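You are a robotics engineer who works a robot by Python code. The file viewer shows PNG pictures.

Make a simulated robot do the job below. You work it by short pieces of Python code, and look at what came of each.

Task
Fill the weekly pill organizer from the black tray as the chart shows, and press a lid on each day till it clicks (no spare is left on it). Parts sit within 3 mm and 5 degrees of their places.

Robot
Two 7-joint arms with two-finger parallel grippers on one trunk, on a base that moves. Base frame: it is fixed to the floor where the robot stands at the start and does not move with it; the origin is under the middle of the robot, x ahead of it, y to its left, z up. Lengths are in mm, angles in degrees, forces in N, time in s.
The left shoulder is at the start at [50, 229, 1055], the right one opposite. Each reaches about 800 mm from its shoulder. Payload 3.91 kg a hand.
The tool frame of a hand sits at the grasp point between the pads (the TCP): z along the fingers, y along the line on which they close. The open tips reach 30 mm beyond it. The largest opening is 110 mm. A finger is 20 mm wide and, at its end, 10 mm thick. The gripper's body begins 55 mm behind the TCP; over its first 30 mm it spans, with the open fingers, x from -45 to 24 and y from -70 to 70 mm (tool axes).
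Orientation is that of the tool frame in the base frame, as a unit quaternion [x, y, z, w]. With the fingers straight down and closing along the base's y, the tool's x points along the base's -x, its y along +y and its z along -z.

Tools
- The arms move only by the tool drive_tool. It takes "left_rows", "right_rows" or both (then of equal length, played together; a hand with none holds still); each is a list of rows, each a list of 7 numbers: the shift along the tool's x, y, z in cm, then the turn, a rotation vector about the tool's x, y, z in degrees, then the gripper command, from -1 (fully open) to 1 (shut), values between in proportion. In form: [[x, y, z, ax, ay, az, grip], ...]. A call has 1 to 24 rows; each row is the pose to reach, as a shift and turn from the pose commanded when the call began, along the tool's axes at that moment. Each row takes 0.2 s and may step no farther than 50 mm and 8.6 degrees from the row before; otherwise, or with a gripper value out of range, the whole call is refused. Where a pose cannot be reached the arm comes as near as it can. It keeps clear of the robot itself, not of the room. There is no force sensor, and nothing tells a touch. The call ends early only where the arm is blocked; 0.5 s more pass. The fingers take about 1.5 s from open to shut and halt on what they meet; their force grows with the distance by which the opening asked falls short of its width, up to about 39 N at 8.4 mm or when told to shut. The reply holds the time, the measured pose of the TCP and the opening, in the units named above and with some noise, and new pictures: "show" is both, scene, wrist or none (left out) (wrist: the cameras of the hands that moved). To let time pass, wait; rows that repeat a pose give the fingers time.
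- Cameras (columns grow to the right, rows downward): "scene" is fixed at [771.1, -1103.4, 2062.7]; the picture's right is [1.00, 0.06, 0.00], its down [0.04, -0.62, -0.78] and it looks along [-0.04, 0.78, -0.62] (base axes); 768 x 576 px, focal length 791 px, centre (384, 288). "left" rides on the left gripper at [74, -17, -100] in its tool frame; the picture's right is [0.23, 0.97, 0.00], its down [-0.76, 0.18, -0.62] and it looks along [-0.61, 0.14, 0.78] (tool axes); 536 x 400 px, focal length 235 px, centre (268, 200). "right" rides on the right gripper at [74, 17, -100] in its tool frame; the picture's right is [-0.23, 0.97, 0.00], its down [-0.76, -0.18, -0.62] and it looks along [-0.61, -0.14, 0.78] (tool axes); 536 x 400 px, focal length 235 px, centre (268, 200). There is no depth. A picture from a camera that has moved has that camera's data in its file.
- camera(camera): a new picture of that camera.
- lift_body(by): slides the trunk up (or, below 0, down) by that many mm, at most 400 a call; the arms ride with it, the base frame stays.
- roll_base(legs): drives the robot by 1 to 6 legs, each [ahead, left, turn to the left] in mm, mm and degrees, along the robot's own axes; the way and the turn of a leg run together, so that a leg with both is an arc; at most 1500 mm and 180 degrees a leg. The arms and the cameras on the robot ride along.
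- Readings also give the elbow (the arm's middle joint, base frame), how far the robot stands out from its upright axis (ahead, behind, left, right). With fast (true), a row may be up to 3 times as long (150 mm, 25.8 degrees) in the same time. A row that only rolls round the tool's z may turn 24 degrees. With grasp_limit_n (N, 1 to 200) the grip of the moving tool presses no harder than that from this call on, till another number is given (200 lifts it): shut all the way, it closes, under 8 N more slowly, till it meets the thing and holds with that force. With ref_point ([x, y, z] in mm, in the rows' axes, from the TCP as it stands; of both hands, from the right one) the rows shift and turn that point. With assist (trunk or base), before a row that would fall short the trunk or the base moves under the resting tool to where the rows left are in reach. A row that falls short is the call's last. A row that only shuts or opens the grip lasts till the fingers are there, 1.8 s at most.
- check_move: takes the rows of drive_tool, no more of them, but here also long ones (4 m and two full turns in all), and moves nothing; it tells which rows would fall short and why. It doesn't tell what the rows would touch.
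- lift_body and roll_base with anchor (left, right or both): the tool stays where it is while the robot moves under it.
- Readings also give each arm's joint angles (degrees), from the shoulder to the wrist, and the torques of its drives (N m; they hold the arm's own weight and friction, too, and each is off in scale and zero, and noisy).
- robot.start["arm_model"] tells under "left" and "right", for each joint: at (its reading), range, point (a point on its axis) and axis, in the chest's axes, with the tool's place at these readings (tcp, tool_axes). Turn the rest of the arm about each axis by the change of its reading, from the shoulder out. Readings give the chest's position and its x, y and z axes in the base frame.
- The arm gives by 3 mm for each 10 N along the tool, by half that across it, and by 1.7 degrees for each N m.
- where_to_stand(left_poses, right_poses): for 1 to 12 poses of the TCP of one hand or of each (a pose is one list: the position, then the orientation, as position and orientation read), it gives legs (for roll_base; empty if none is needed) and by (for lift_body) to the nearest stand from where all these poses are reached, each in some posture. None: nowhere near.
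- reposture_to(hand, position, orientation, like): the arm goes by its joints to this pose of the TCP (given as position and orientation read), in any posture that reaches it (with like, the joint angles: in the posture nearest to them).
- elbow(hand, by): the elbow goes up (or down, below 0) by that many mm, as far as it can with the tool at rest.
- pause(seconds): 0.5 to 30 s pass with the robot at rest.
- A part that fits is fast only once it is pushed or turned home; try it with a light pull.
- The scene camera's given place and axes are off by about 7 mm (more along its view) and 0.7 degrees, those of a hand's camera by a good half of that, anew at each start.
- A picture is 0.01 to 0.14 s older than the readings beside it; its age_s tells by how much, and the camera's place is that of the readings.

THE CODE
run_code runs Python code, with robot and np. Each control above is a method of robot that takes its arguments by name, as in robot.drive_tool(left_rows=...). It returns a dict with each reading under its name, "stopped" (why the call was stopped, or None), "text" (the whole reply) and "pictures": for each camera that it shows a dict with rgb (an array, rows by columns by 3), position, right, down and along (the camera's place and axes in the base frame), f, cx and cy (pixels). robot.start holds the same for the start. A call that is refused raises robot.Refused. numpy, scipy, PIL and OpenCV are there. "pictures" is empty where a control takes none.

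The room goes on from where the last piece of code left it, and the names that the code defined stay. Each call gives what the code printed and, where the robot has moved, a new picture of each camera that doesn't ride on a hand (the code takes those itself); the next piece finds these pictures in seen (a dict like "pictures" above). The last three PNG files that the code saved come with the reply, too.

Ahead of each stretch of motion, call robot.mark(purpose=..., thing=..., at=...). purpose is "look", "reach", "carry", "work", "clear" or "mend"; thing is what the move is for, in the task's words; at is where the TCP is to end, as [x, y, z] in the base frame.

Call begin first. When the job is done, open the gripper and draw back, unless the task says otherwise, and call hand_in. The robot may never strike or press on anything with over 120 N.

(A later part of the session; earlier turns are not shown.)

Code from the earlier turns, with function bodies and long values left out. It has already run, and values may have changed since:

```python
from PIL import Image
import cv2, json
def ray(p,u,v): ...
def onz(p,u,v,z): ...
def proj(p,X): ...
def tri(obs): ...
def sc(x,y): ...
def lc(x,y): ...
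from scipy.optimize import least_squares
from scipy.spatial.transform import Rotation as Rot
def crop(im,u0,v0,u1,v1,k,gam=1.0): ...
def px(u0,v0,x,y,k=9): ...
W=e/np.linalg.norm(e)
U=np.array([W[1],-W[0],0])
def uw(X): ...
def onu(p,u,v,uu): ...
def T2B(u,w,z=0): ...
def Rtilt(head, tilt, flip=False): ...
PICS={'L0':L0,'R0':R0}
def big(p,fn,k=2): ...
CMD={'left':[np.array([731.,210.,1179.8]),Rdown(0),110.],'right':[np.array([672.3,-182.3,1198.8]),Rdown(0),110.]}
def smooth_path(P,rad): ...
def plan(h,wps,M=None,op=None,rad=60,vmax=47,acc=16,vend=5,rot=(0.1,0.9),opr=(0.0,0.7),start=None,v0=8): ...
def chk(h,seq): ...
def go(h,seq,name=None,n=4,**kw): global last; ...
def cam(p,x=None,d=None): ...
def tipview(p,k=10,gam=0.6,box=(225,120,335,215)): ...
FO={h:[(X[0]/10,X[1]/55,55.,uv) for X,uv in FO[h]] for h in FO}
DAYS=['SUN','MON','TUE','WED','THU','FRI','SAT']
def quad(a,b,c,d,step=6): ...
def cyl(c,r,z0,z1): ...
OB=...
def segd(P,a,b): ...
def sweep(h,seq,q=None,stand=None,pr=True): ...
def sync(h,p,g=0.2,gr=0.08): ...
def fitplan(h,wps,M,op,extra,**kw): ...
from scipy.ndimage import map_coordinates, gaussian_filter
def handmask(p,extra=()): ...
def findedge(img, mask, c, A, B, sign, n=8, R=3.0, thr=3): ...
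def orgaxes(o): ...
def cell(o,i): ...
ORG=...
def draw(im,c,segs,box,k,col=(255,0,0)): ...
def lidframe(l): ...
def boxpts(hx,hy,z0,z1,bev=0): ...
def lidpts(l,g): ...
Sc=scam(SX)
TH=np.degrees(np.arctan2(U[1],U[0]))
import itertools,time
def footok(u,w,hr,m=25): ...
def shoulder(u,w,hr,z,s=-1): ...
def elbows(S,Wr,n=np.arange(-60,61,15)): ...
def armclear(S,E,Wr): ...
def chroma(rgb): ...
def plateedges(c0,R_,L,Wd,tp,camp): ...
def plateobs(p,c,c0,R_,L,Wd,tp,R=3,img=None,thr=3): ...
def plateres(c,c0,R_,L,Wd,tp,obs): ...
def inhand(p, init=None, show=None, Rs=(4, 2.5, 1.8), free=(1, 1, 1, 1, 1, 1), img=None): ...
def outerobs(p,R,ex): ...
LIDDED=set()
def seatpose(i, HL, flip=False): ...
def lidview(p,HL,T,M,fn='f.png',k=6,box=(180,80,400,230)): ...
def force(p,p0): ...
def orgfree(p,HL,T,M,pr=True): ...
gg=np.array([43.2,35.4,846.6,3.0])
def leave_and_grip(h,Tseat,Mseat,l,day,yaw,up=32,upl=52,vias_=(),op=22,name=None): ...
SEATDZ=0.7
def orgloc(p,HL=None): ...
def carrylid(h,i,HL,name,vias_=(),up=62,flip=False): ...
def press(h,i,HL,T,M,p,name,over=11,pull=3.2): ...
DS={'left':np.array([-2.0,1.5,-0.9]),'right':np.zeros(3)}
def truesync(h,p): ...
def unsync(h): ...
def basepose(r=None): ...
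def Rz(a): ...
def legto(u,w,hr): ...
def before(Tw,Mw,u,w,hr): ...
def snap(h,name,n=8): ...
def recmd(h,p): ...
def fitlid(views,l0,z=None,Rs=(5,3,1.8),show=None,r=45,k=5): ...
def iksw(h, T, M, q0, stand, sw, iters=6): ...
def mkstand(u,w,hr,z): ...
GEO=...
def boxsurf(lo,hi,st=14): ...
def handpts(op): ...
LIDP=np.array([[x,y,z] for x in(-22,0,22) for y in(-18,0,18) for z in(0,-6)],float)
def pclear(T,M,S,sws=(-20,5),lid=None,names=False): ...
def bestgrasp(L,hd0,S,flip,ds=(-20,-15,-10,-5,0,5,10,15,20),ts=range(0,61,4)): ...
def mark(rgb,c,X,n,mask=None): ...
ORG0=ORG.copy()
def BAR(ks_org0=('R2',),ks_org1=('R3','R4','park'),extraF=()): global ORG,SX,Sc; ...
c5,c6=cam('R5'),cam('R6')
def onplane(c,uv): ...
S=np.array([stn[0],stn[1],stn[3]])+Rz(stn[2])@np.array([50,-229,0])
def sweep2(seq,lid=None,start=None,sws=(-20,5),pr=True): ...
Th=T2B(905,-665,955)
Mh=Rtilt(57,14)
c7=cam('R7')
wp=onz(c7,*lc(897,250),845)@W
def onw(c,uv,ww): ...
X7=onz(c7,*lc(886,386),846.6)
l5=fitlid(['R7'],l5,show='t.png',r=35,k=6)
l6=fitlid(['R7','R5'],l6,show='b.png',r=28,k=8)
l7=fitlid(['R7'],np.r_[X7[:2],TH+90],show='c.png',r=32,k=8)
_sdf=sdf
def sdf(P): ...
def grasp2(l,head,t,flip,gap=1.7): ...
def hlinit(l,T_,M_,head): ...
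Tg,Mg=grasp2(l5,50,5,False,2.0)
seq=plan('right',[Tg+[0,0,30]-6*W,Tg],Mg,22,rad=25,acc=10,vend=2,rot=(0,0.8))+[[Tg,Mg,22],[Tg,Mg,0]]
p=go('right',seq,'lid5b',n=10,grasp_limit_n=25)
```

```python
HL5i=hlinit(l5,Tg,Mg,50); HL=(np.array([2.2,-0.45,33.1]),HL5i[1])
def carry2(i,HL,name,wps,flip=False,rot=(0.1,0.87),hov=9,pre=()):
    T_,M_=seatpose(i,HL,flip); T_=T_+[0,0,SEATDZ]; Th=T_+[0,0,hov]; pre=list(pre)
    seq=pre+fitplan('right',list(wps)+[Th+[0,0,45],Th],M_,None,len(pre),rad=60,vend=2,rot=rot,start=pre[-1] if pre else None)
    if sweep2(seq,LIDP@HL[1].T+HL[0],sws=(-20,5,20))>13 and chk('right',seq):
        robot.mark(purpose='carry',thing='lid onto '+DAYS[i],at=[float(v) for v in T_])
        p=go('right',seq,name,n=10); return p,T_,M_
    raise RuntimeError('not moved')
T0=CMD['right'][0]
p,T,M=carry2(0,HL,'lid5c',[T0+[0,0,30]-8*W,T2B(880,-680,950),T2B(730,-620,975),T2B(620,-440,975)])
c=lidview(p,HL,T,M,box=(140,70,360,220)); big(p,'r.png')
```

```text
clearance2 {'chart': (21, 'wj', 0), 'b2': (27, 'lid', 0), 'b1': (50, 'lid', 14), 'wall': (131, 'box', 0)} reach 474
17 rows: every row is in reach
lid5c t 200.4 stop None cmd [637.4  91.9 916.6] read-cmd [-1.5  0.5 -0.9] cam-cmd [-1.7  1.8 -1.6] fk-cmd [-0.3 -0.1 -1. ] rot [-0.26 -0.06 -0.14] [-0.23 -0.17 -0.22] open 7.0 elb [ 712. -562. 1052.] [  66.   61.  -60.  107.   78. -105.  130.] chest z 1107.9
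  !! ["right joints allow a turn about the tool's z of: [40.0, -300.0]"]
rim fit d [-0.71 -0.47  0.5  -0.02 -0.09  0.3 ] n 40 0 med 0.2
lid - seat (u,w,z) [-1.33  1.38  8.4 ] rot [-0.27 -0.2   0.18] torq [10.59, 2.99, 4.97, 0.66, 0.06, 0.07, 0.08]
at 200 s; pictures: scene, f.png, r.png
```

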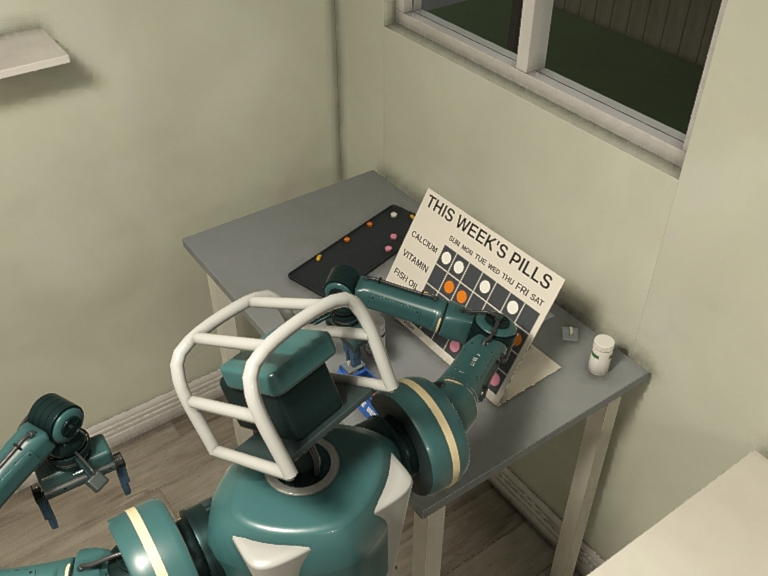

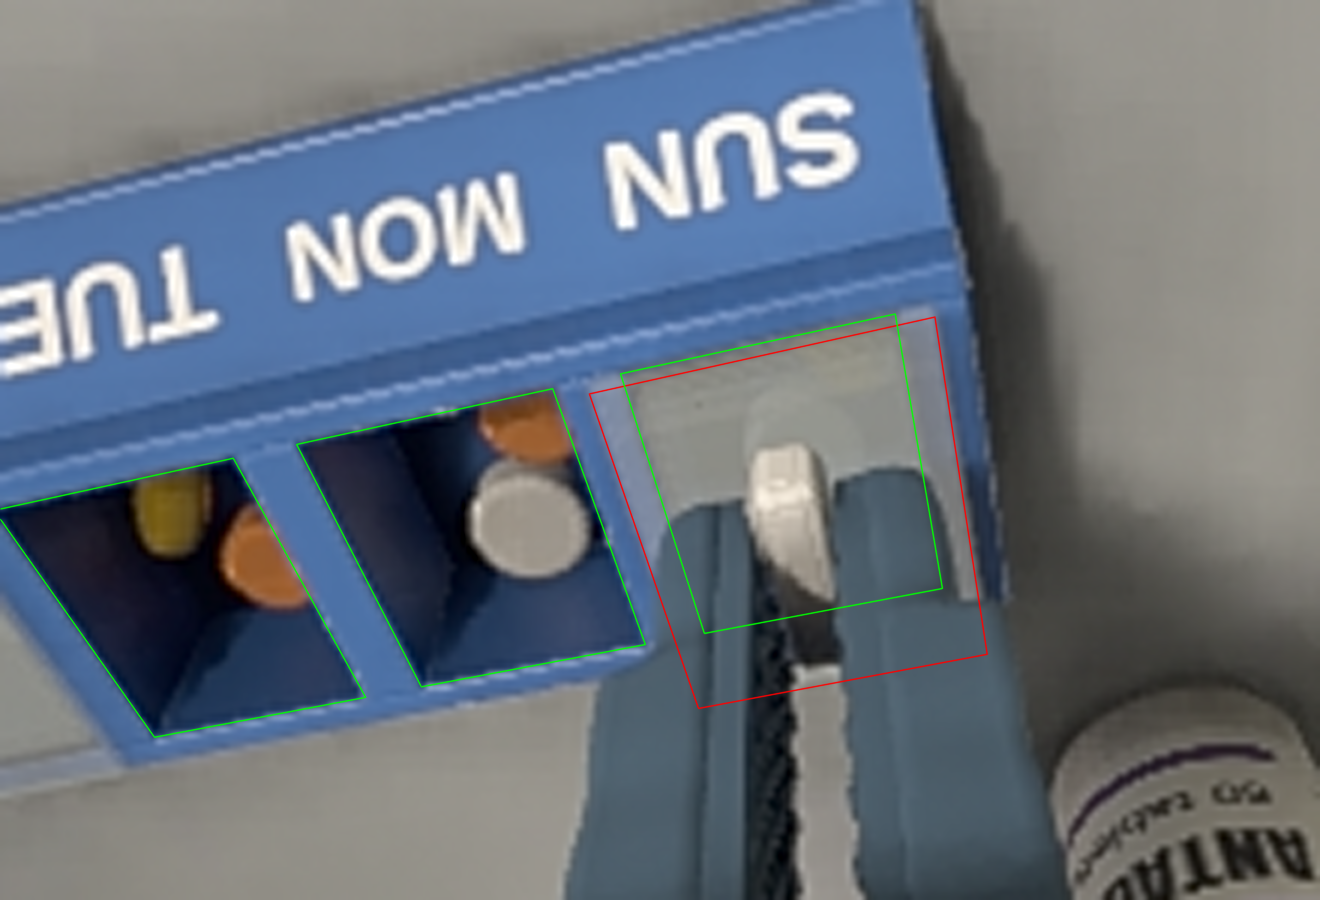

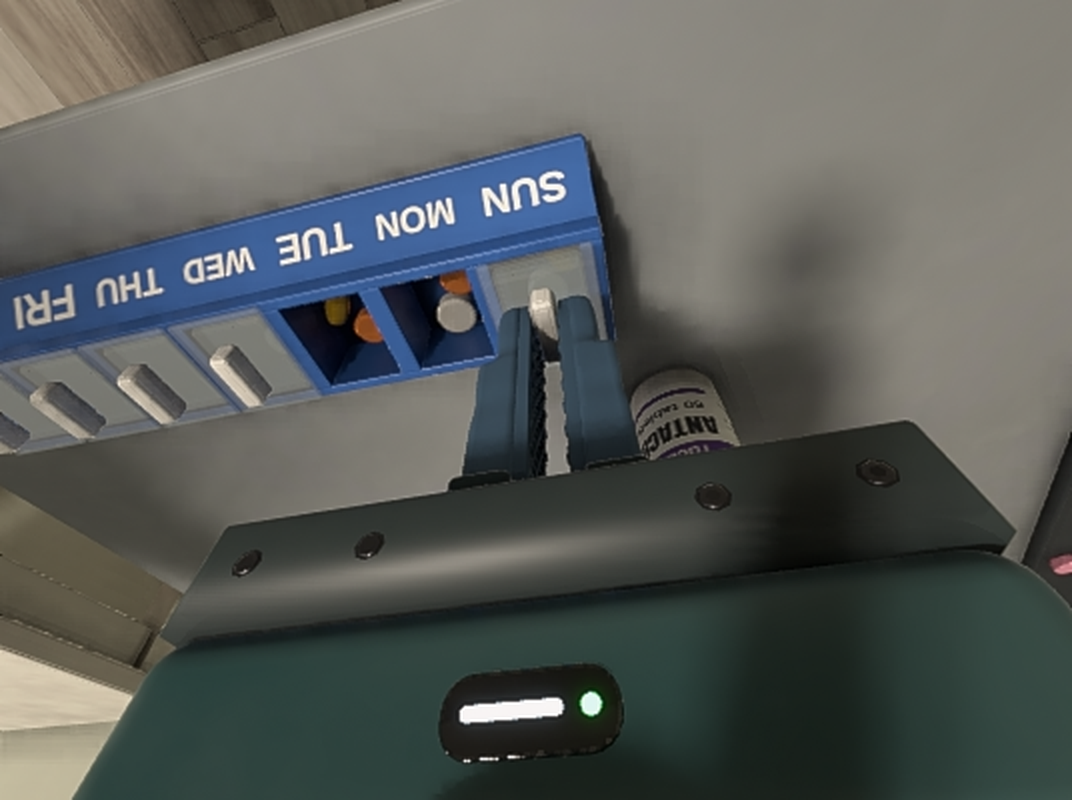

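```python
OUT=np.array([43.2,35.4,3.7,3.0,-38.,-20.])   # L, W, top above rim, thickness, ramp front u, z
def outeredges(camp,o=None,OUT_=None):
    o=ORG if o is None else o; q=OUT if OUT_ is None else OUT_; eu,ew=orgaxes(o); R_=lidframe([0,0,o[2]]); E=[]
    for i in sorted(LIDDED_VIS):
        for j,(A,B,n) in enumerate(plateedges(cell(o,i)+[0,0,q[2]],R_,q[0],q[1],q[3],camp)):
            if j==1: continue
            E.append((A,B,-n))
    for i in range(7):
        c_=cell(o,i)+eu*q[4]+[0,0,q[5]]; E.append((c_-ew*19,c_+ew*19,-eu))
    return E
def outerobs(p,R,ex):
    c=cam(p); a=p['rgb'].astype(float); img=gaussian_filter(a[...,0]-0.6*a[...,2],0.4); m=handmask(p,ex)
    for i in LIDDED_VIS:
        tb=proj(c,boxpts(13,5,3,17)@lidframe([0,0,ORG[2]]).T+cell(ORG,i)); cv2.fillConvexPoly(m,cv2.convexHull(tb.round().astype(np.int32)),1)
    return [(j,t,uv,nn) for j,(A,B,n) in enumerate(outeredges(c['position'])) for t,uv,nn in findedge(img,m,c,A,B,n,n=5,R=R,thr=6)]
def outerres(c,obs,o=None,OUT_=None):
    E=outeredges(c['position'],o,OUT_); X=np.array([E[j][0]+t*(E[j][1]-E[j][0]) for j,t,_,_ in obs])
    return ((proj(c,X)-np.array([q[2] for q in obs]))*np.array([q[3] for q in obs])).sum(1)
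# calibrate these edges on pictures whose pose is known from the open rims
ORGn=ORG.copy(); VS=[('lid5c',{3,4,5,6},ORGn),('R4',{3,4,5,6},ORGn),('park',{3,4},ORGn),('lid2c',{5,6},ORG0),('lid1c',{4,5,6},ORG0),('lid3c',{6},ORG0),('dropW1',set(),ORG0),('R2',set(),ORG0)]
for R in(8,3,2):
    OS=[]
    for k,vis_,o in VS:
        LIDDED_VIS=vis_; ORG=o; OS.append(outerobs(PICS[k],R,[boxpts(25,21,29,40)] if k.startswith('lid') else []))
    def f(q):
        global LIDDED_VIS
        out=[(q[:4]-[43.2,35.4,3.7,3.0])/[.3,.5,1,.5]]
        for (k,vis_,o),ob in zip(VS,OS):
            LIDDED_VIS=vis_
            if ob: out.append(outerres(cam(k),ob,o,q)/.5)
        return np.concatenate(out)
    r=least_squares(f,OUT,loss='cauchy',f_scale=1); OUT=r.x; print(OUT.round(2),[len(o) for o in OS],np.median(np.abs(r.fun)).round(2))
ORG=ORGn; LIDDED_VIS={3,4,5,6}
c=lidview(p,HL,T,M,box=(140,70,360,220))
box=np.array([0,50,340,240]); im=crop(p['rgb'],*box,4,0.8).copy(); draw(im,c,[e[:2] for e in outeredges(c['position'])],box,4); Image.fromarray(im).save('f.png')
```

```text
[ 43.89  36.21   2.14   0.11 -40.51 -27.75] [44, 60, 35, 42, 56, 21, 16, 26] 0.8
[ 43.91  36.23   2.14   0.09 -41.58 -31.25] [32, 61, 29, 53, 61, 44, 6, 26] 0.38
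[ 43.89  36.23   2.14   0.1  -41.68 -31.16] [56, 61, 29, 60, 77, 44, 35, 26] 0.34
rim fit d [-0.52 -0.58  0.43  0.08 -0.03  0.33] n 40 56 med 0.2
lid - seat (u,w,z) [-1.25  1.23  8.33] rot [-0.17 -0.15  0.21] torq [10.59, 2.99, 4.97, 0.66, 0.06, 0.07, 0.08]
at 200 s; pictures: f.png
```

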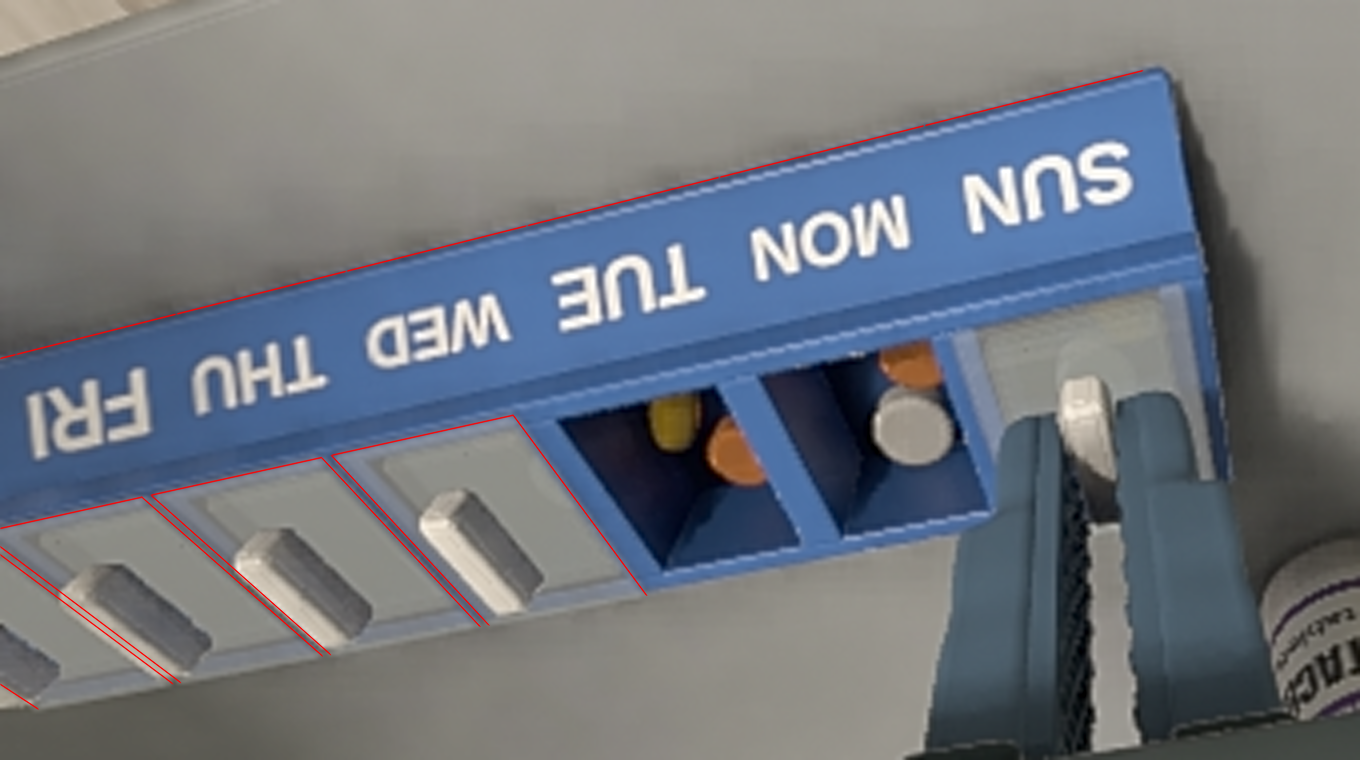

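```python
def press(h,i,HL,T,M,p,name,over=11,pull=4.0,lean=np.zeros(3),box=(140,70,360,220)):
    truesync(h,p); z0=CMD[h][0][2]-T[2]
    zs=[z0-1.5,5.0,2.5,0,-4,-8,-over,-over,-5,0,pull]
    seq=[[T+[0,0,z]+lean*max(0,-z)/over,M,0] for z in zs]
    robot.mark(purpose='work',thing='press the lid on %s and try it with a light pull'%DAYS[i],at=[float(v) for v in T])
    q=go(h,seq,name,n=10); LIDDED.add(i); lidview(q,HL,T,M,box=box); orgfree(q,HL,T,M); force(q,p); return q
q=press('right',0,HL,T,M,p,'lid5g',over=12)
```

```text
lid5g t 203.0 stop None cmd [637.4  91.9 911.6] read-cmd [1.8 0.7 0.3] cam-cmd [ 2.1 -1.1 -0.2] fk-cmd [ 2.2 -0.9 -0.2] rot [-0.01  0.26 -0.01] [-0.09  0.18 -0.31] open 7.0 elb [ 714. -568. 1048.] [  65.   61.  -60.  108.   77. -104.  130.] chest z 1107.8
  !! ["right joints allow a turn about the tool's z of: [40.0, -300.0]"]
rim fit d [-2.46  0.8  -3.99 -0.28 -0.68  0.32] n 40 53 med 0.25
lid - seat (u,w,z) [0.16 0.18 0.25] rot [-0.35 -0.46  0.22] torq [11.91, 3.3, 5.56, 0.0, 0.15, -0.14, 0.05]
free fit: lid-seat [ 0.38  0.09 -0.32] organizer tilt about u,w,z [ 0.94  0.39 -0.21] hand z by reading - seat 4.2 med 0.28
force on the thing (u,w,z) [ 0.9 -0.2  2.8] moment [-0.19  0.02  0.01]
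at 203 s; pictures: scene, f.png
```

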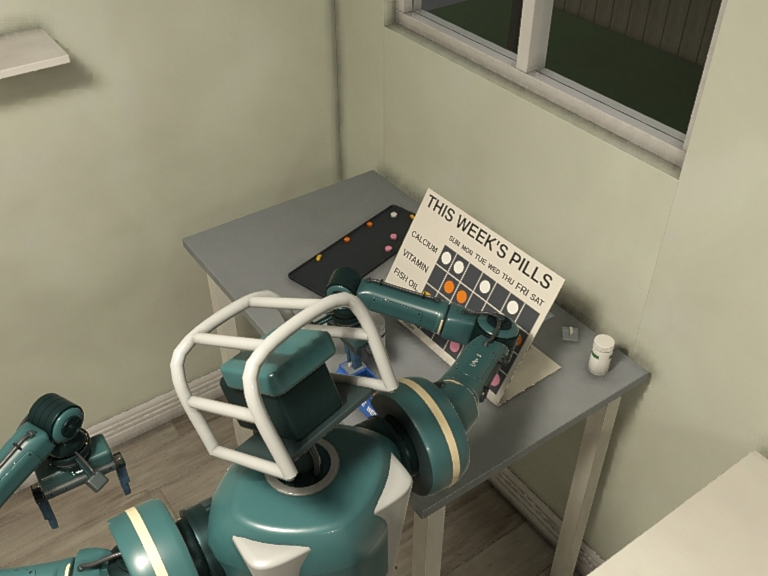

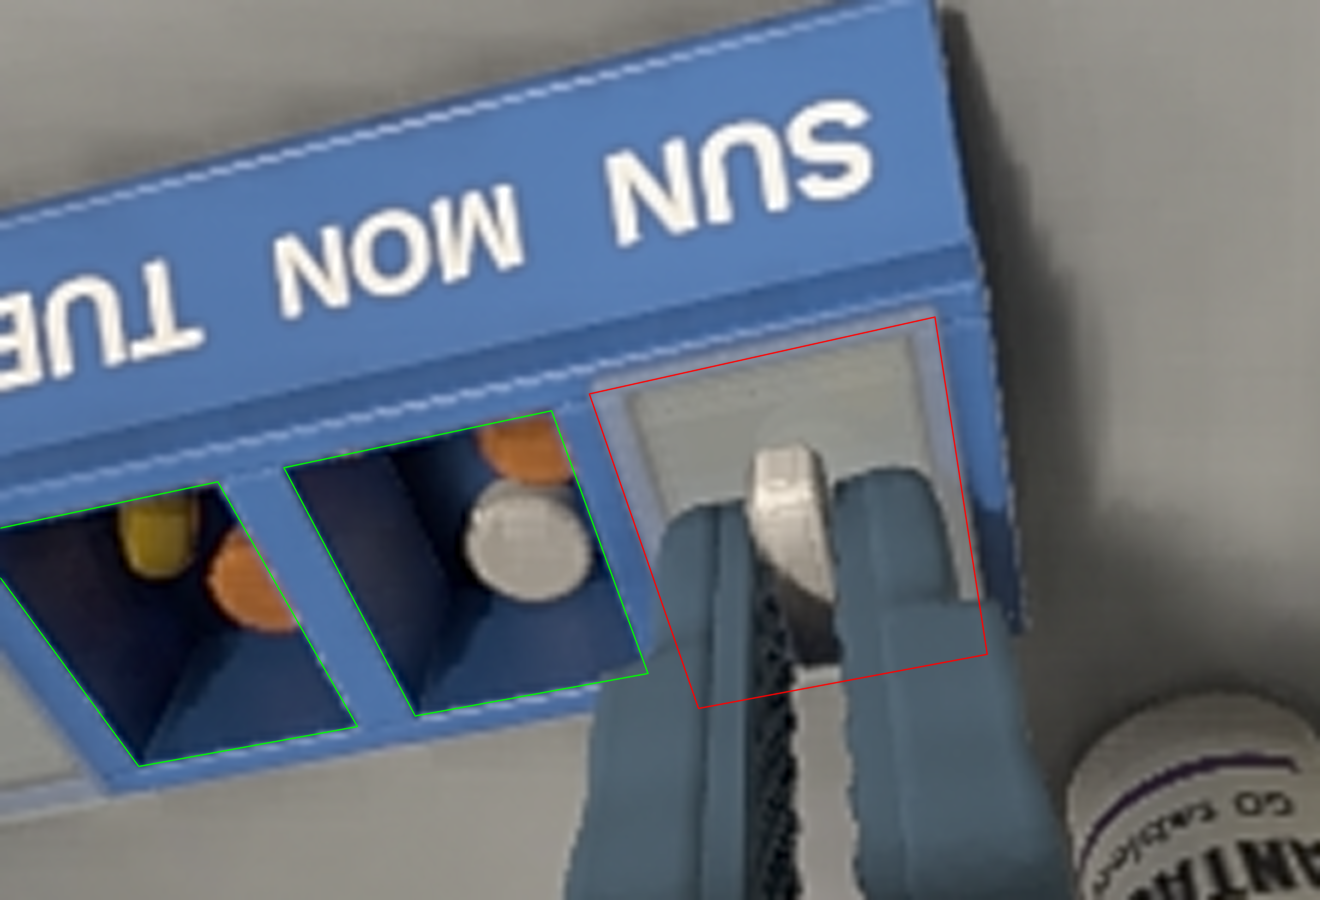

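```python
from scipy.optimize import minimize
LIDDED_VIS={0,3,4,5,6}; Tw=T.copy(); Mw=M.copy()
SWS=(-25,10)
best=sorted([(round(pclear(*grasp2(l6,l6[2]+d,t,False),S,SWS),1),d,t) for d in(0,3,6,9,12,15) for t in range(12,33,2)],reverse=True); print(best[:10])
def tip2pose(v,flip):
    M_=Rtilt(v[3],v[4],flip); return T2B(v[0],v[1],v[2])-30*M_[:,2],M_
def pose2v(T_,M_,head,t): tp_=T_+30*M_[:,2]; return np.array([tp_@U,tp_@W,tp_[2],head,t])
def pathposes(V,flip,n=6):
    return [tip2pose(V[i]+(V[i+1]-V[i])*s,flip) for i in range(len(V)-1) for s in np.arange(1,n+1)/n]
def optpath(vg,vend,V0,flip,lidpts,cap=30,seed=0):
    hd=np.radians(vg[3]-TH); v1=vg+np.array([-4*np.cos(hd),-4*np.sin(hd),16,0,0])
    def cost(x):
        V=[v1]+list(x.reshape(-1,5))+[vend]; c=np.array([pclear(T_,M_,S,SWS,lidpts) for T_,M_ in pathposes(V,flip,5)])
        L=sum(np.linalg.norm((V[i+1]-V[i])*[1,1,1,3,3]) for i in range(len(V)-1)); low=sum(max(0,880-v[2]) for v in V[1:])
        return np.sum(np.maximum(0,cap-c)**2)+0.4*L+10*low
    rng=np.random.default_rng(seed); x=np.array(V0,float).ravel(); fx=cost(x); sg=8
    for it in range(900):
        y=x+rng.normal(size=x.size)*np.tile([1,1,1,.35,.35],len(V0))*sg*(rng.random(x.size)<.5); fy=cost(y)
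        if fy<fx: x,fx=y,fy
        if it%150==149: sg*=.7
    V=[vg,v1]+list(x.reshape(-1,5))+[vend]
    for v in V: print(v.round(0),pclear(*tip2pose(v,flip),S,SWS,lidpts,True))
    print('min',min(pclear(T_,M_,S,SWS,lidpts) for T_,M_ in pathposes(V,flip,10))); return V
d6,t6=9,22
Tg6,Mg6=grasp2(l6,l6[2]+d6,t6,False); h6=hlinit(l6,Tg6,Mg6,l6[2]+d6); vg6=pose2v(Tg6,Mg6,l6[2]+d6,t6)
t0=time.time(); V6=optpath(vg6,np.array([900,-680,965,85,22.]),[[1025,-515,920,100,32],[990,-590,965,95,30]],False,LIDP@h6[1].T+h6[0]); print(time.time()-t0)
```

```text
[(np.float64(25.8), 6, 24), (np.float64(24.8), 6, 26), (np.float64(24.5), 3, 24), (np.float64(24.1), 6, 22), (np.float64(23.1), 3, 26), (np.float64(22.8), 9, 20), (np.float64(22.1), 9, 22), (np.float64(21.4), 6, 28), (np.float64(21.4), 3, 22), (np.float64(21.4), 0, 24)]
[1035. -498.  852.   94.   22.] ({'chart': (27, 'fore'), 'b2': (22, 'cam'), 'b1': (366, 'body'), 'wall': (30, 'body')}, 563)
[1032. -501.  868.   94.   22.] ({'chart': (25, 'fore'), 'b2': (34, 'cam'), 'b1': (366, 'body'), 'wall': (33, 'body')}, 559)
[1032. -543.  949.   97.   28.] ({'chart': (54, 'body'), 'b2': (32, 'lid'), 'b1': (406, 'body'), 'wall': (36, 'body')}, 539)
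[1021. -555.  969.   95.   27.] ({'chart': (40, 'body'), 'b2': (33, 'lid'), 'b1': (410, 'body'), 'wall': (47, 'body')}, 527)
[ 900. -680.  965.   85.   22.] ({'chart': (83, 'body'), 'b2': (81, 'lid'), 'b1': (421, 'body'), 'wall': (171, 'body')}, 403)
min 23.19234079477362
6.932607650756836
at 203 s; pictures: none, as the robot has not moved
```

```python
WT=np.array([1,1,1,2.5,2.5])
def planv(V,flip,op0,op1,rad=60,acc=14,vmax=47,v0=8,vend=3,opr=(0.05,0.5),wmax=8.0,slow=None):
    pts,d=smooth_path([np.array(v,float)*WT for v in V],rad); ss=np.linspace(0,d[-1],600)
    Vd=np.stack([np.interp(ss,d,pts[:,i]) for i in range(5)],1)/WT; ps=[tip2pose(v,flip) for v in Vd]
    Ts_=np.array([p_[0] for p_ in ps]); Rs=Rot.from_matrix([p_[1] for p_ in ps]); ds=np.linalg.norm(np.diff(Ts_,axis=0),axis=1); da=np.degrees((Rs[1:]*Rs[:-1].inv()).magnitude())
    e=np.maximum(ds,da*vmax/wmax); s=np.r_[0,np.cumsum(e)]; L=s[-1]; v=np.minimum(vmax,np.minimum(np.sqrt(v0**2+2*acc*s),np.sqrt(vend**2+2*acc*(L-s))))
    if slow: v=np.minimum(v,[slow(x) for x in Vd])
    t=np.r_[0,np.cumsum(e/(0.5*(v[1:]+v[:-1])))]; n=int(np.ceil(t[-1])); tk=np.arange(1,n+1)/n*t[-1]; out=[]
    for ti in tk:
        vv=np.array([np.interp(ti,t,Vd[:,i]) for i in range(5)]); fo=np.clip((np.interp(ti,t,s)/L-opr[0])/(opr[1]-opr[0]),0,1); out.append([*tip2pose(vv,flip),op0+(op1-op0)*fo])
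    return out
def cur2v(T_,M_,flip):
    z=M_[:,2]; y=M_[:,1]*(-1 if flip else 1); head=np.degrees(np.arctan2(-y[0],y[1])); f=np.array([np.cos(np.radians(head)),np.sin(np.radians(head)),0]); return pose2v(T_,M_,head,np.degrees(np.arctan2(z@f,-z[2])))
off=unsync('right'); Ts=Tw+off+[-1,0,-0.2]
pre=[[Ts+[0,0,1.2],Mw,0],[Ts,Mw,0],[Ts,Mw,18]]
vs=cur2v(Ts,Mw,False); print(vs.round(1))
vst6=np.array([1015,-565,969,94,27.])
for acc,vm in[(14,47),(18,49),(24,49.5)]:
    seq=pre+planv([vs,vs+[0,0,55,0,0],[640,-450,950,50,5],[760,-640,960,70,10],[905,-680,968,85,20],vst6],False,18,22,acc=acc,vmax=vm)
    if len(seq)<=24: break
assert sweep2(seq,sws=(-25,5,25))>25 and chk('right',seq)
robot.mark(purpose='reach',thing='lid for MON',at=[float(v) for v in Tg6])
p=go('right',seq,'R8',n=10); sync('right',p); big(p,'r.png')
l6n=fitlid(['R8'],l6,show='t.png',r=35,k=6); l7n=fitlid(['R8'],l7,show='b.png',r=30,k=7)
```

```text
[ 558.3 -327.1  878.2   38.4    5. ]
clearance2 {'chart': (32, 'body', 18), 'b2': (39, 'tip', 18), 'b1': (56, 'finger', 0), 'wall': (54, 'body', 20)} reach 519
21 rows: every row is in reach
R8 t 207.9 stop None cmd [1146.5  179.   995.7] read-cmd [ 0.1 -1.4 -0.7] cam-cmd [-1.2 -2.6 -1.8] fk-cmd [-0.5 -1.8 -0.6] rot [ 0.16  0.16 -0.46] [-0.03  0.36 -0.55] open 21.6 elb [ 728. -841. 1123.] [ 85. 116. -78.  72.  95. -71. -12.] chest z 1109.9
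  !! ["right joints allow a turn about the tool's z of: [180.0, -160.0]"]
lid [1118.9  255.2   83.4] [1033. -499.  847.] n [35] med 0.21
lid [1063.1  323.3  124.9] [1032. -411.  847.] n [35] med 0.2
at 208 s; pictures: scene, r.png, t.png, b.png
```

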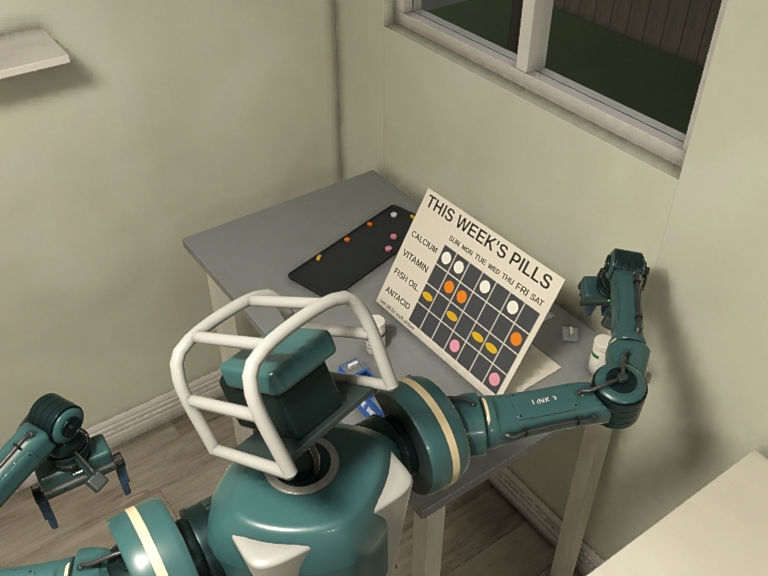

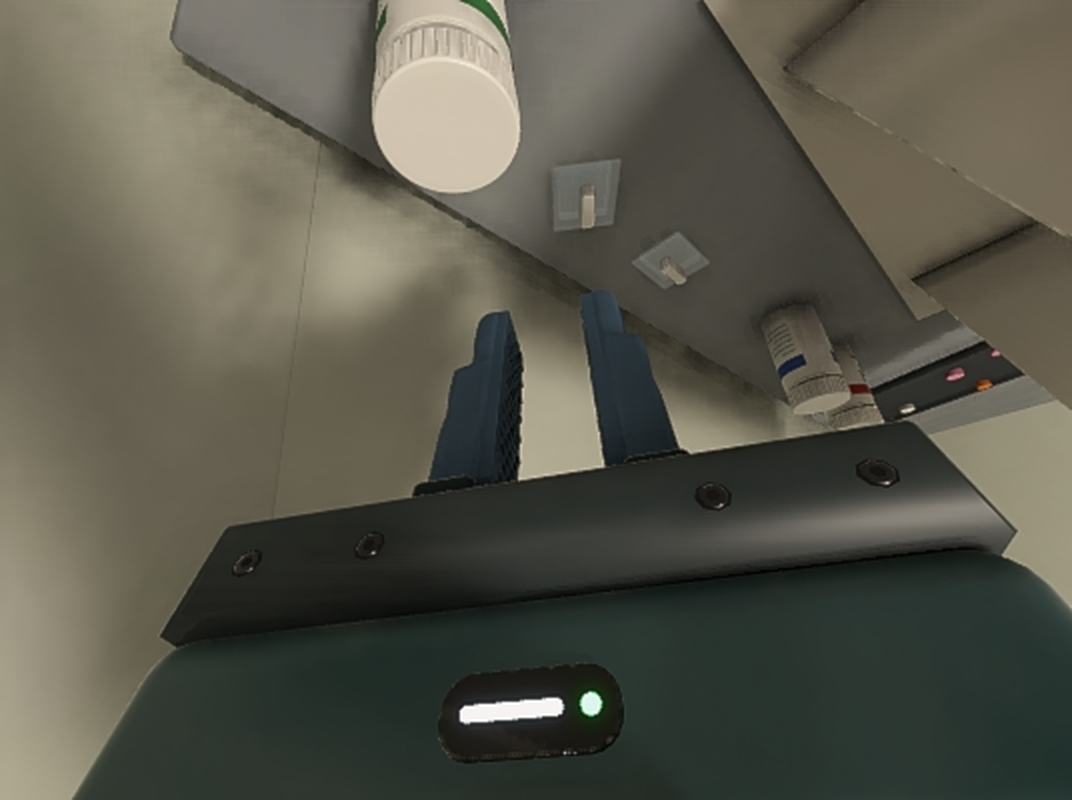

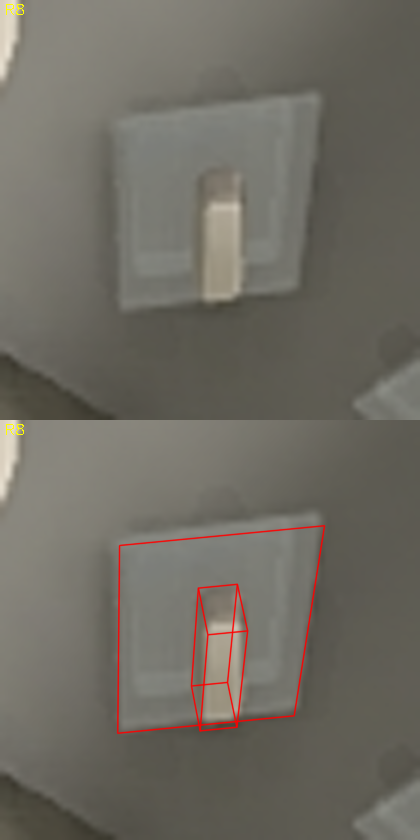

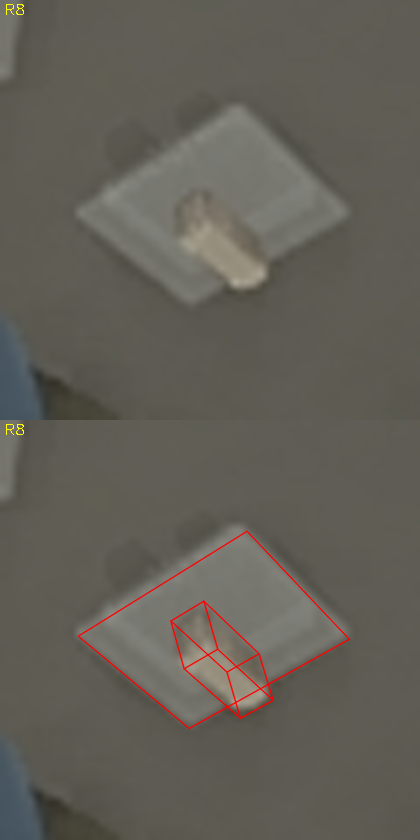

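```python
c8=cam('R8')
b2=tri([(c8,*lc(447,125)),(c5,*lc(551,424)),(Sc,*sc(1205,635))]); print('b2',uw(b2[0]),b2[1]); zt=b2[0][2]
rim=np.array([onz(c8,*lc(*uv),zt) for uv in[(373,122),(521,125),(450,192),(445,58)]]); print(np.linalg.norm(rim[0]-rim[1]),np.linalg.norm(rim[2]-rim[3]),uw(rim.mean(0)))
for uu in(1095,1105,1115): print(uu,[(onu(c8,*lc(*uv),uu)@W).round(1) for uv in[(319,150),(275,510)]])
print('b4',uw(onz(c8,*lc(790,315),842)))
l6=(l6+l6n)/2; l7=(l7+l7n)/2; l6[2]=84.0; l7[2]=125.6
hd6=l6[2]+6.5; Tg6,Mg6=grasp2(l6,hd6,23,False,1.8); h6=hlinit(l6,Tg6,Mg6,hd6); vg6=pose2v(Tg6,Mg6,hd6,23)
vc=cur2v(*CMD['right'][:2],False)
VIN=[vc,[1032,-540,947,96,28],vg6+[-2,-3,20,0,0],vg6]
seq=planv(VIN,False,22,22,rad=30,acc=8,vmax=30,vend=2); seq+=[[Tg6,Mg6,22],[Tg6,Mg6,0]]
assert sweep2(seq,sws=(-20,5))>19 and chk('right',seq)
p=go('right',seq,'lid6b',n=10,grasp_limit_n=25); print(p['r']['right_joint torques'],h6[0])
HL=inhand(p,init=h6,show='f.png'); big(p,'r.png')
```

```text
b2 [1001. -613.  923.] [0.6, 2.3, 1.8]
41.814975734377576 41.13093777323568 [1003. -612.  923.]
1095 [np.float64(-620.3), np.float64(-619.3)]
1105 [np.float64(-617.6), np.float64(-616.6)]
1115 [np.float64(-614.9), np.float64(-613.8)]
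b4 [1007. -262.  842.]
clearance2 {'chart': (25, 'fore', 5), 'b2': (27, 'cam', 7), 'b1': (363, 'body', 6), 'wall': (33, 'body', 7)} reach 558
10 rows: every row is in reach
lid6b t 211.0 stop None cmd [1119.1  246.5  879.9] read-cmd [ 0.8 -1.   0.9] cam-cmd [-1.3 -2.2  1. ] fk-cmd [ 1.6 -1.3  0.6] rot [ 0.    0.09 -0.15] [-0.03  0.27 -0.32] open 6.8 elb [ 754. -754. 1110.] [ 83. 100. -98.  56. 104. -56. -10.] chest z 1109.9
  !! ["right joints allow a turn about the tool's z of: [180.0, -160.0]"]
[1.67, 2.09, 2.73, -1.46, 0.01, 0.25, 0.1] [5.42531075e+00 4.22858000e-14 3.38972891e+01]
in hand [ 4.33 -0.21 33.95] [-0.3  0.3 -0.3] n [10  0  4  3] med 0.26
at 211 s; pictures: scene, f.png, r.png
```

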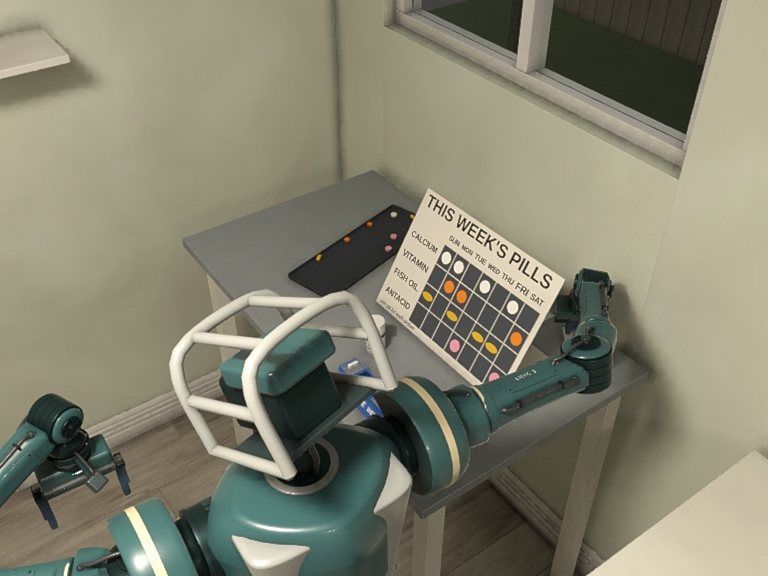

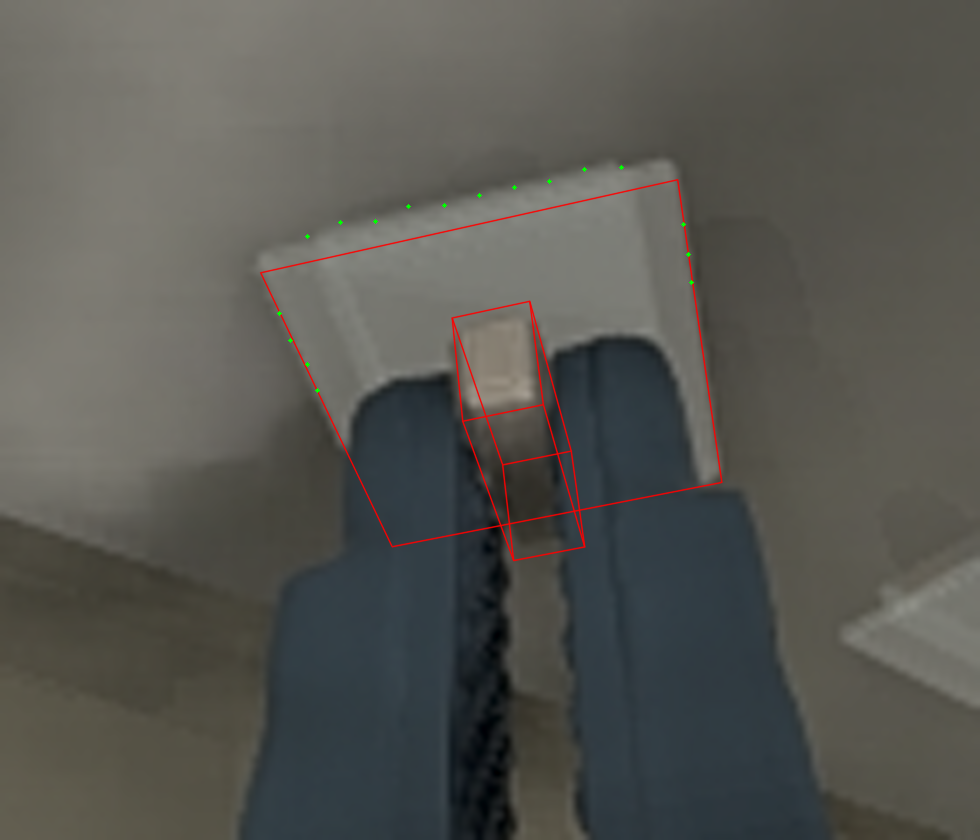

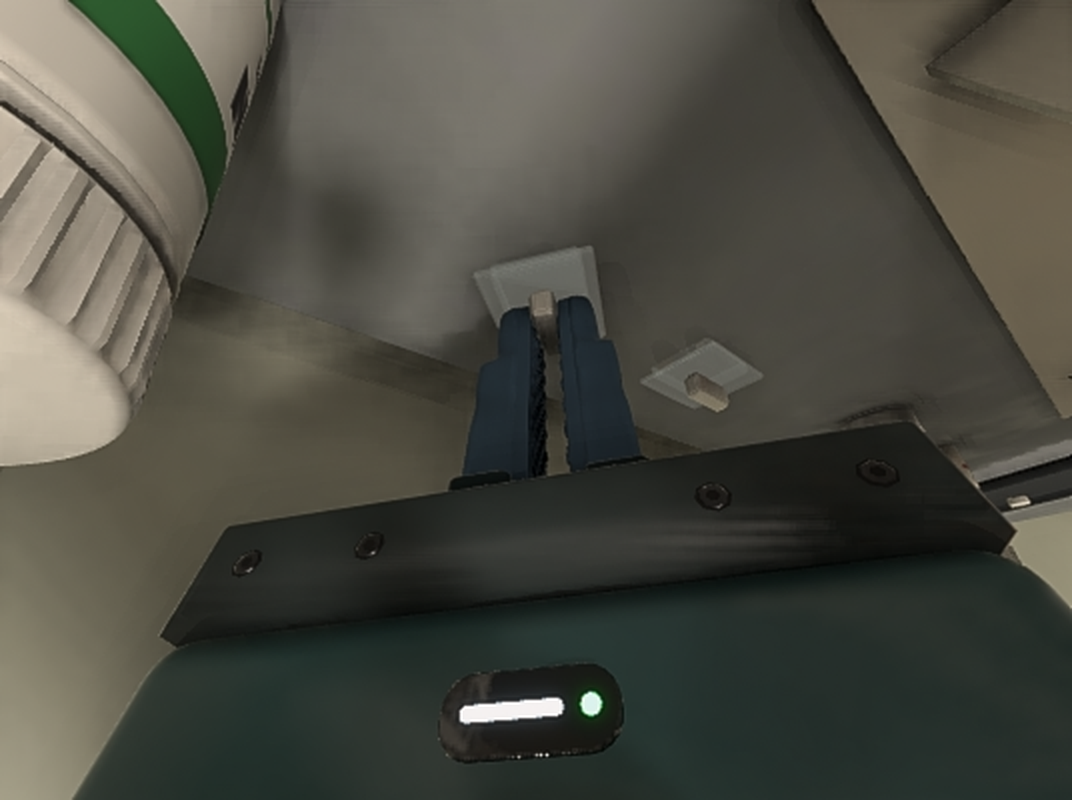

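```python
HL=(np.array([4.0,-0.3,34.4]),h6[1])
def carryv(i,HL,name,V,flipgrasp,fliplid,hov=10,headfix=0):
    T_,M_=seatpose(i,HL,fliplid); T_=T_+[0,0,SEATDZ]; ve=cur2v(T_+[0,0,hov],M_,flipgrasp); ve[3]+=headfix; print('end',ve.round(1))
    for acc,vm in[(12,45),(16,48),(22,49.3),(30,49.5)]:
        seq=planv(V+[ve+[0,0,42,0,0],ve],flipgrasp,0,0,rad=45,acc=acc,vmax=vm,vend=2,wmax=8.3,slow=lambda v:28 if (v[0]>1000 and v[2]<930) else 99)
        if len(seq)<=24: break
    seq[-1][0]=T_+[0,0,hov]; seq[-1][1]=M_
    ok=sweep2(seq,LIDP@HL[1].T+HL[0],sws=(-20,5))>18
    return seq,T_,M_,ok and len(seq)<=24 and chk('right',seq)
vc=cur2v(*CMD['right'][:2],False)
seq,T,M,ok=carryv(1,HL,'lid6c',[vc,vc+[-2,-3,22,0,0],[1032,-540,950,96,28],[1015,-568,975,94,27],[905,-680,975,85,23],[770,-630,965,70,23],[660,-440,950,48,23]],False,False)
if ok:
    robot.mark(purpose='carry',thing='lid onto MON',at=[float(v) for v in T])
    p=go('right',seq,'lid6c',n=10); c=lidview(p,HL,T,M,box=(160,70,380,220)); big(p,'r.png')
```

```text
end [ 557.8 -364.8  890.    38.4   23. ]
clearance2 {'chart': (25, 'fore', 0), 'b2': (25, 'lid', 4), 'b1': (72, 'lid', 18), 'wall': (34, 'body', 0)} reach 556
22 rows: every row is in reach
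lid6c t 215.7 stop None cmd [654.3  56.1 917.7] read-cmd [ 0.2  0.7 -2.6] cam-cmd [-0.   0.1 -1.4] fk-cmd [-0.1  0.8 -1. ] rot [ 0.17 -0.04  0.07] [ 0.23  0.03 -0.08] open 6.8 elb [ 709. -548. 1095.] [  85.   60.  -88.  118.   73. -108.  145.] chest z 1111.4
  !! ["right joints allow a turn about the tool's z of: [30.0, -320.0]"]
rim fit d [-0.92  0.46  0.98 -0.55  0.73  0.08] n 18 72 med 0.4
lid - seat (u,w,z) [-0.49  0.9   9.07] rot [-0.37  0.71  0.12] torq [9.9, 0.98, 4.75, -0.13, -0.16, -0.2, 0.06]
at 216 s; pictures: scene, f.png, r.png
```

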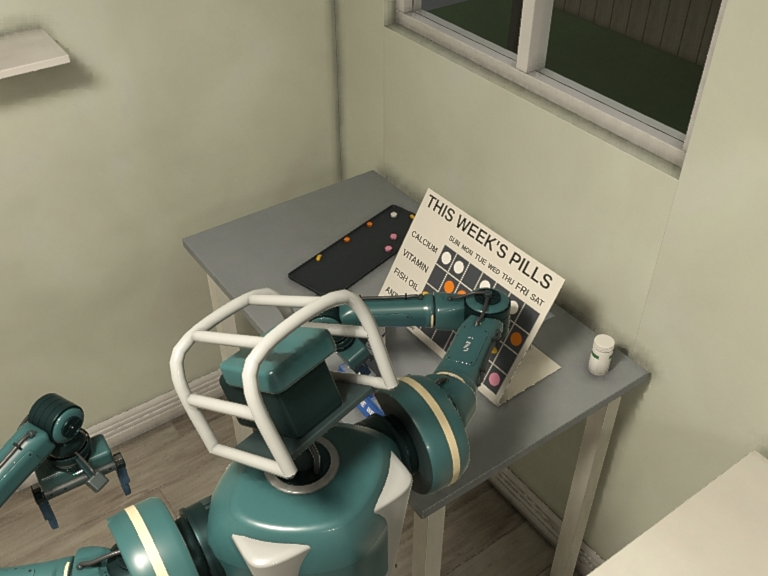

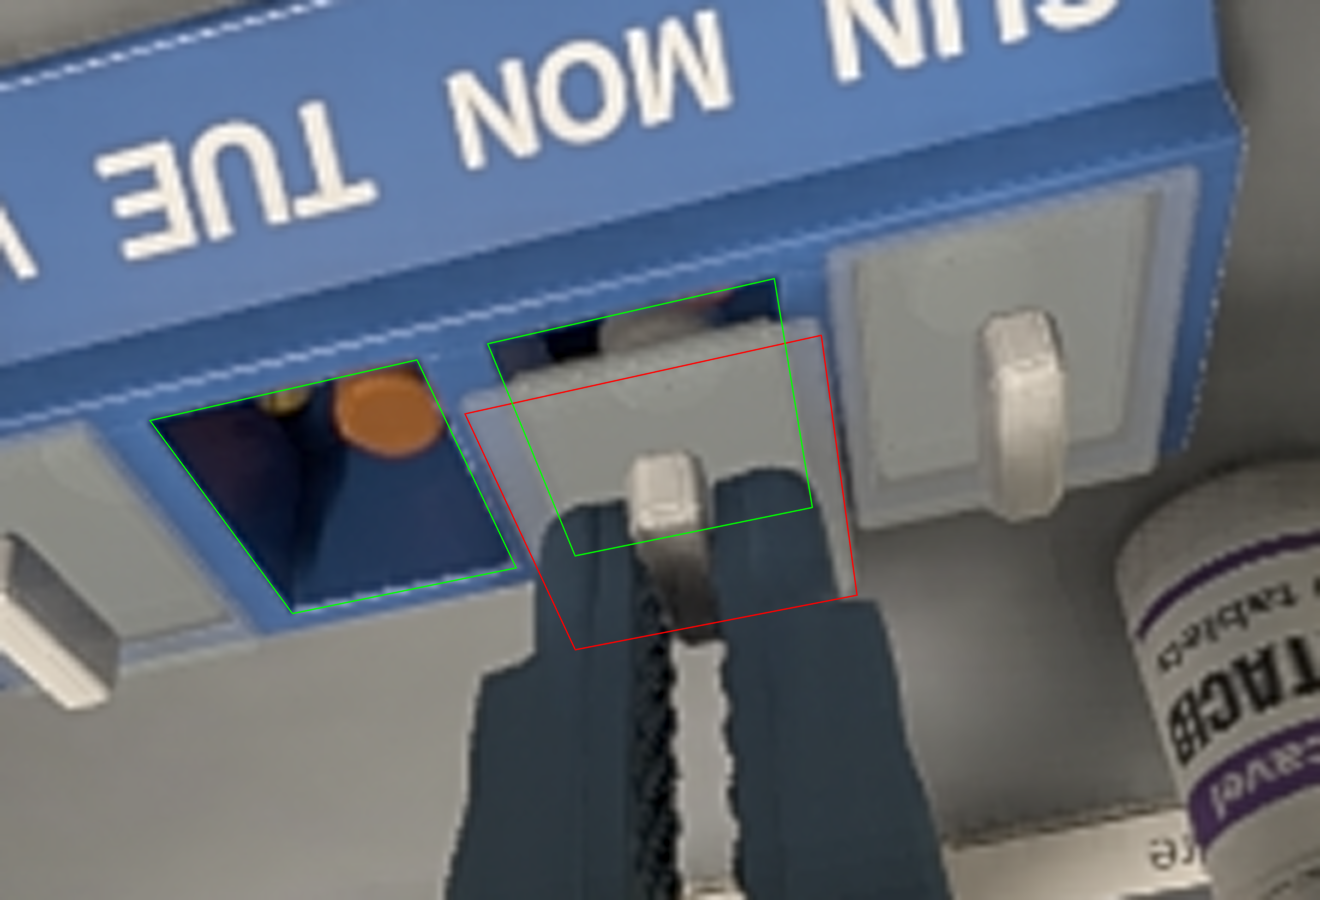

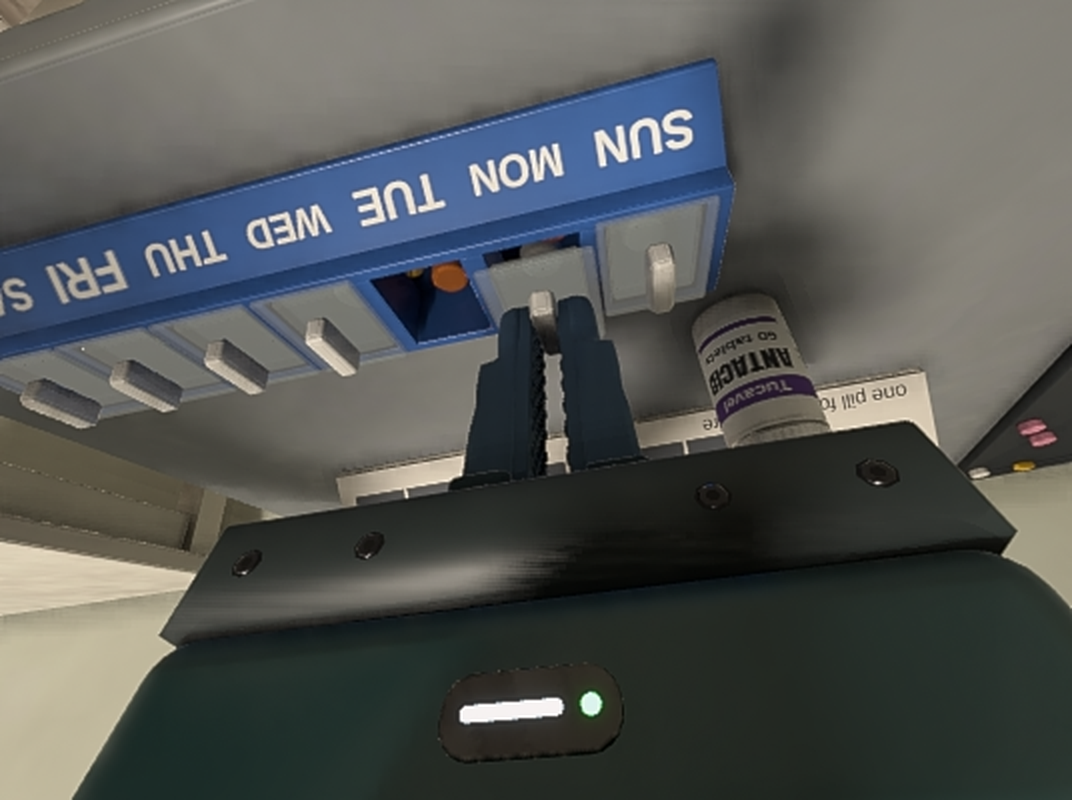

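```python
print(LIDDED,LIDDED_VIS,OUT,DS,HL,T,M,CMD['right'])
c=lidview(p,HL,T,M,box=(160,70,380,220))
```

```text
{0, 3, 4, 5, 6} {0, 3, 4, 5, 6} [ 43.89108429  36.22874275   2.14006713   0.09746108 -41.6842943
 -31.15772262] {'left': array([0., 0., 0.]), 'right': array([0., 0., 0.])} (array([ 4. , -0.3, 34.4]), array([[-9.20504853e-01,  6.74568674e-18, -3.90731128e-01],
       [ 8.19795423e-18,  1.00000000e+00,  3.22710912e-18],
       [ 3.90731128e-01, -1.61814139e-19, -9.20504853e-01]])) [654.27539518  56.13283079 907.65448396] [[-7.20923005e-01 -6.21792297e-01  3.06013660e-01]
 [-5.72362827e-01  7.83182188e-01  2.42953606e-01]
 [-3.90731128e-01  3.22710912e-18 -9.20504853e-01]] [array([654.27539518,  56.13283079, 917.65448396]), array([[-7.20923005e-01, -6.21792297e-01,  3.06013660e-01],
       [-5.72362827e-01,  7.83182188e-01,  2.42953606e-01],
       [-3.90731128e-01,  3.22710912e-18, -9.20504853e-01]]), np.float64(0.0)]
rim fit d [-0.92  0.46  0.98 -0.55  0.73  0.08] n 18 72 med 0.4
lid - seat (u,w,z) [-0.49  0.9   9.07] rot [-0.37  0.71  0.12] torq [9.9, 0.98, 4.75, -0.13, -0.16, -0.2, 0.06]
at 216 s; pictures: f.png
```

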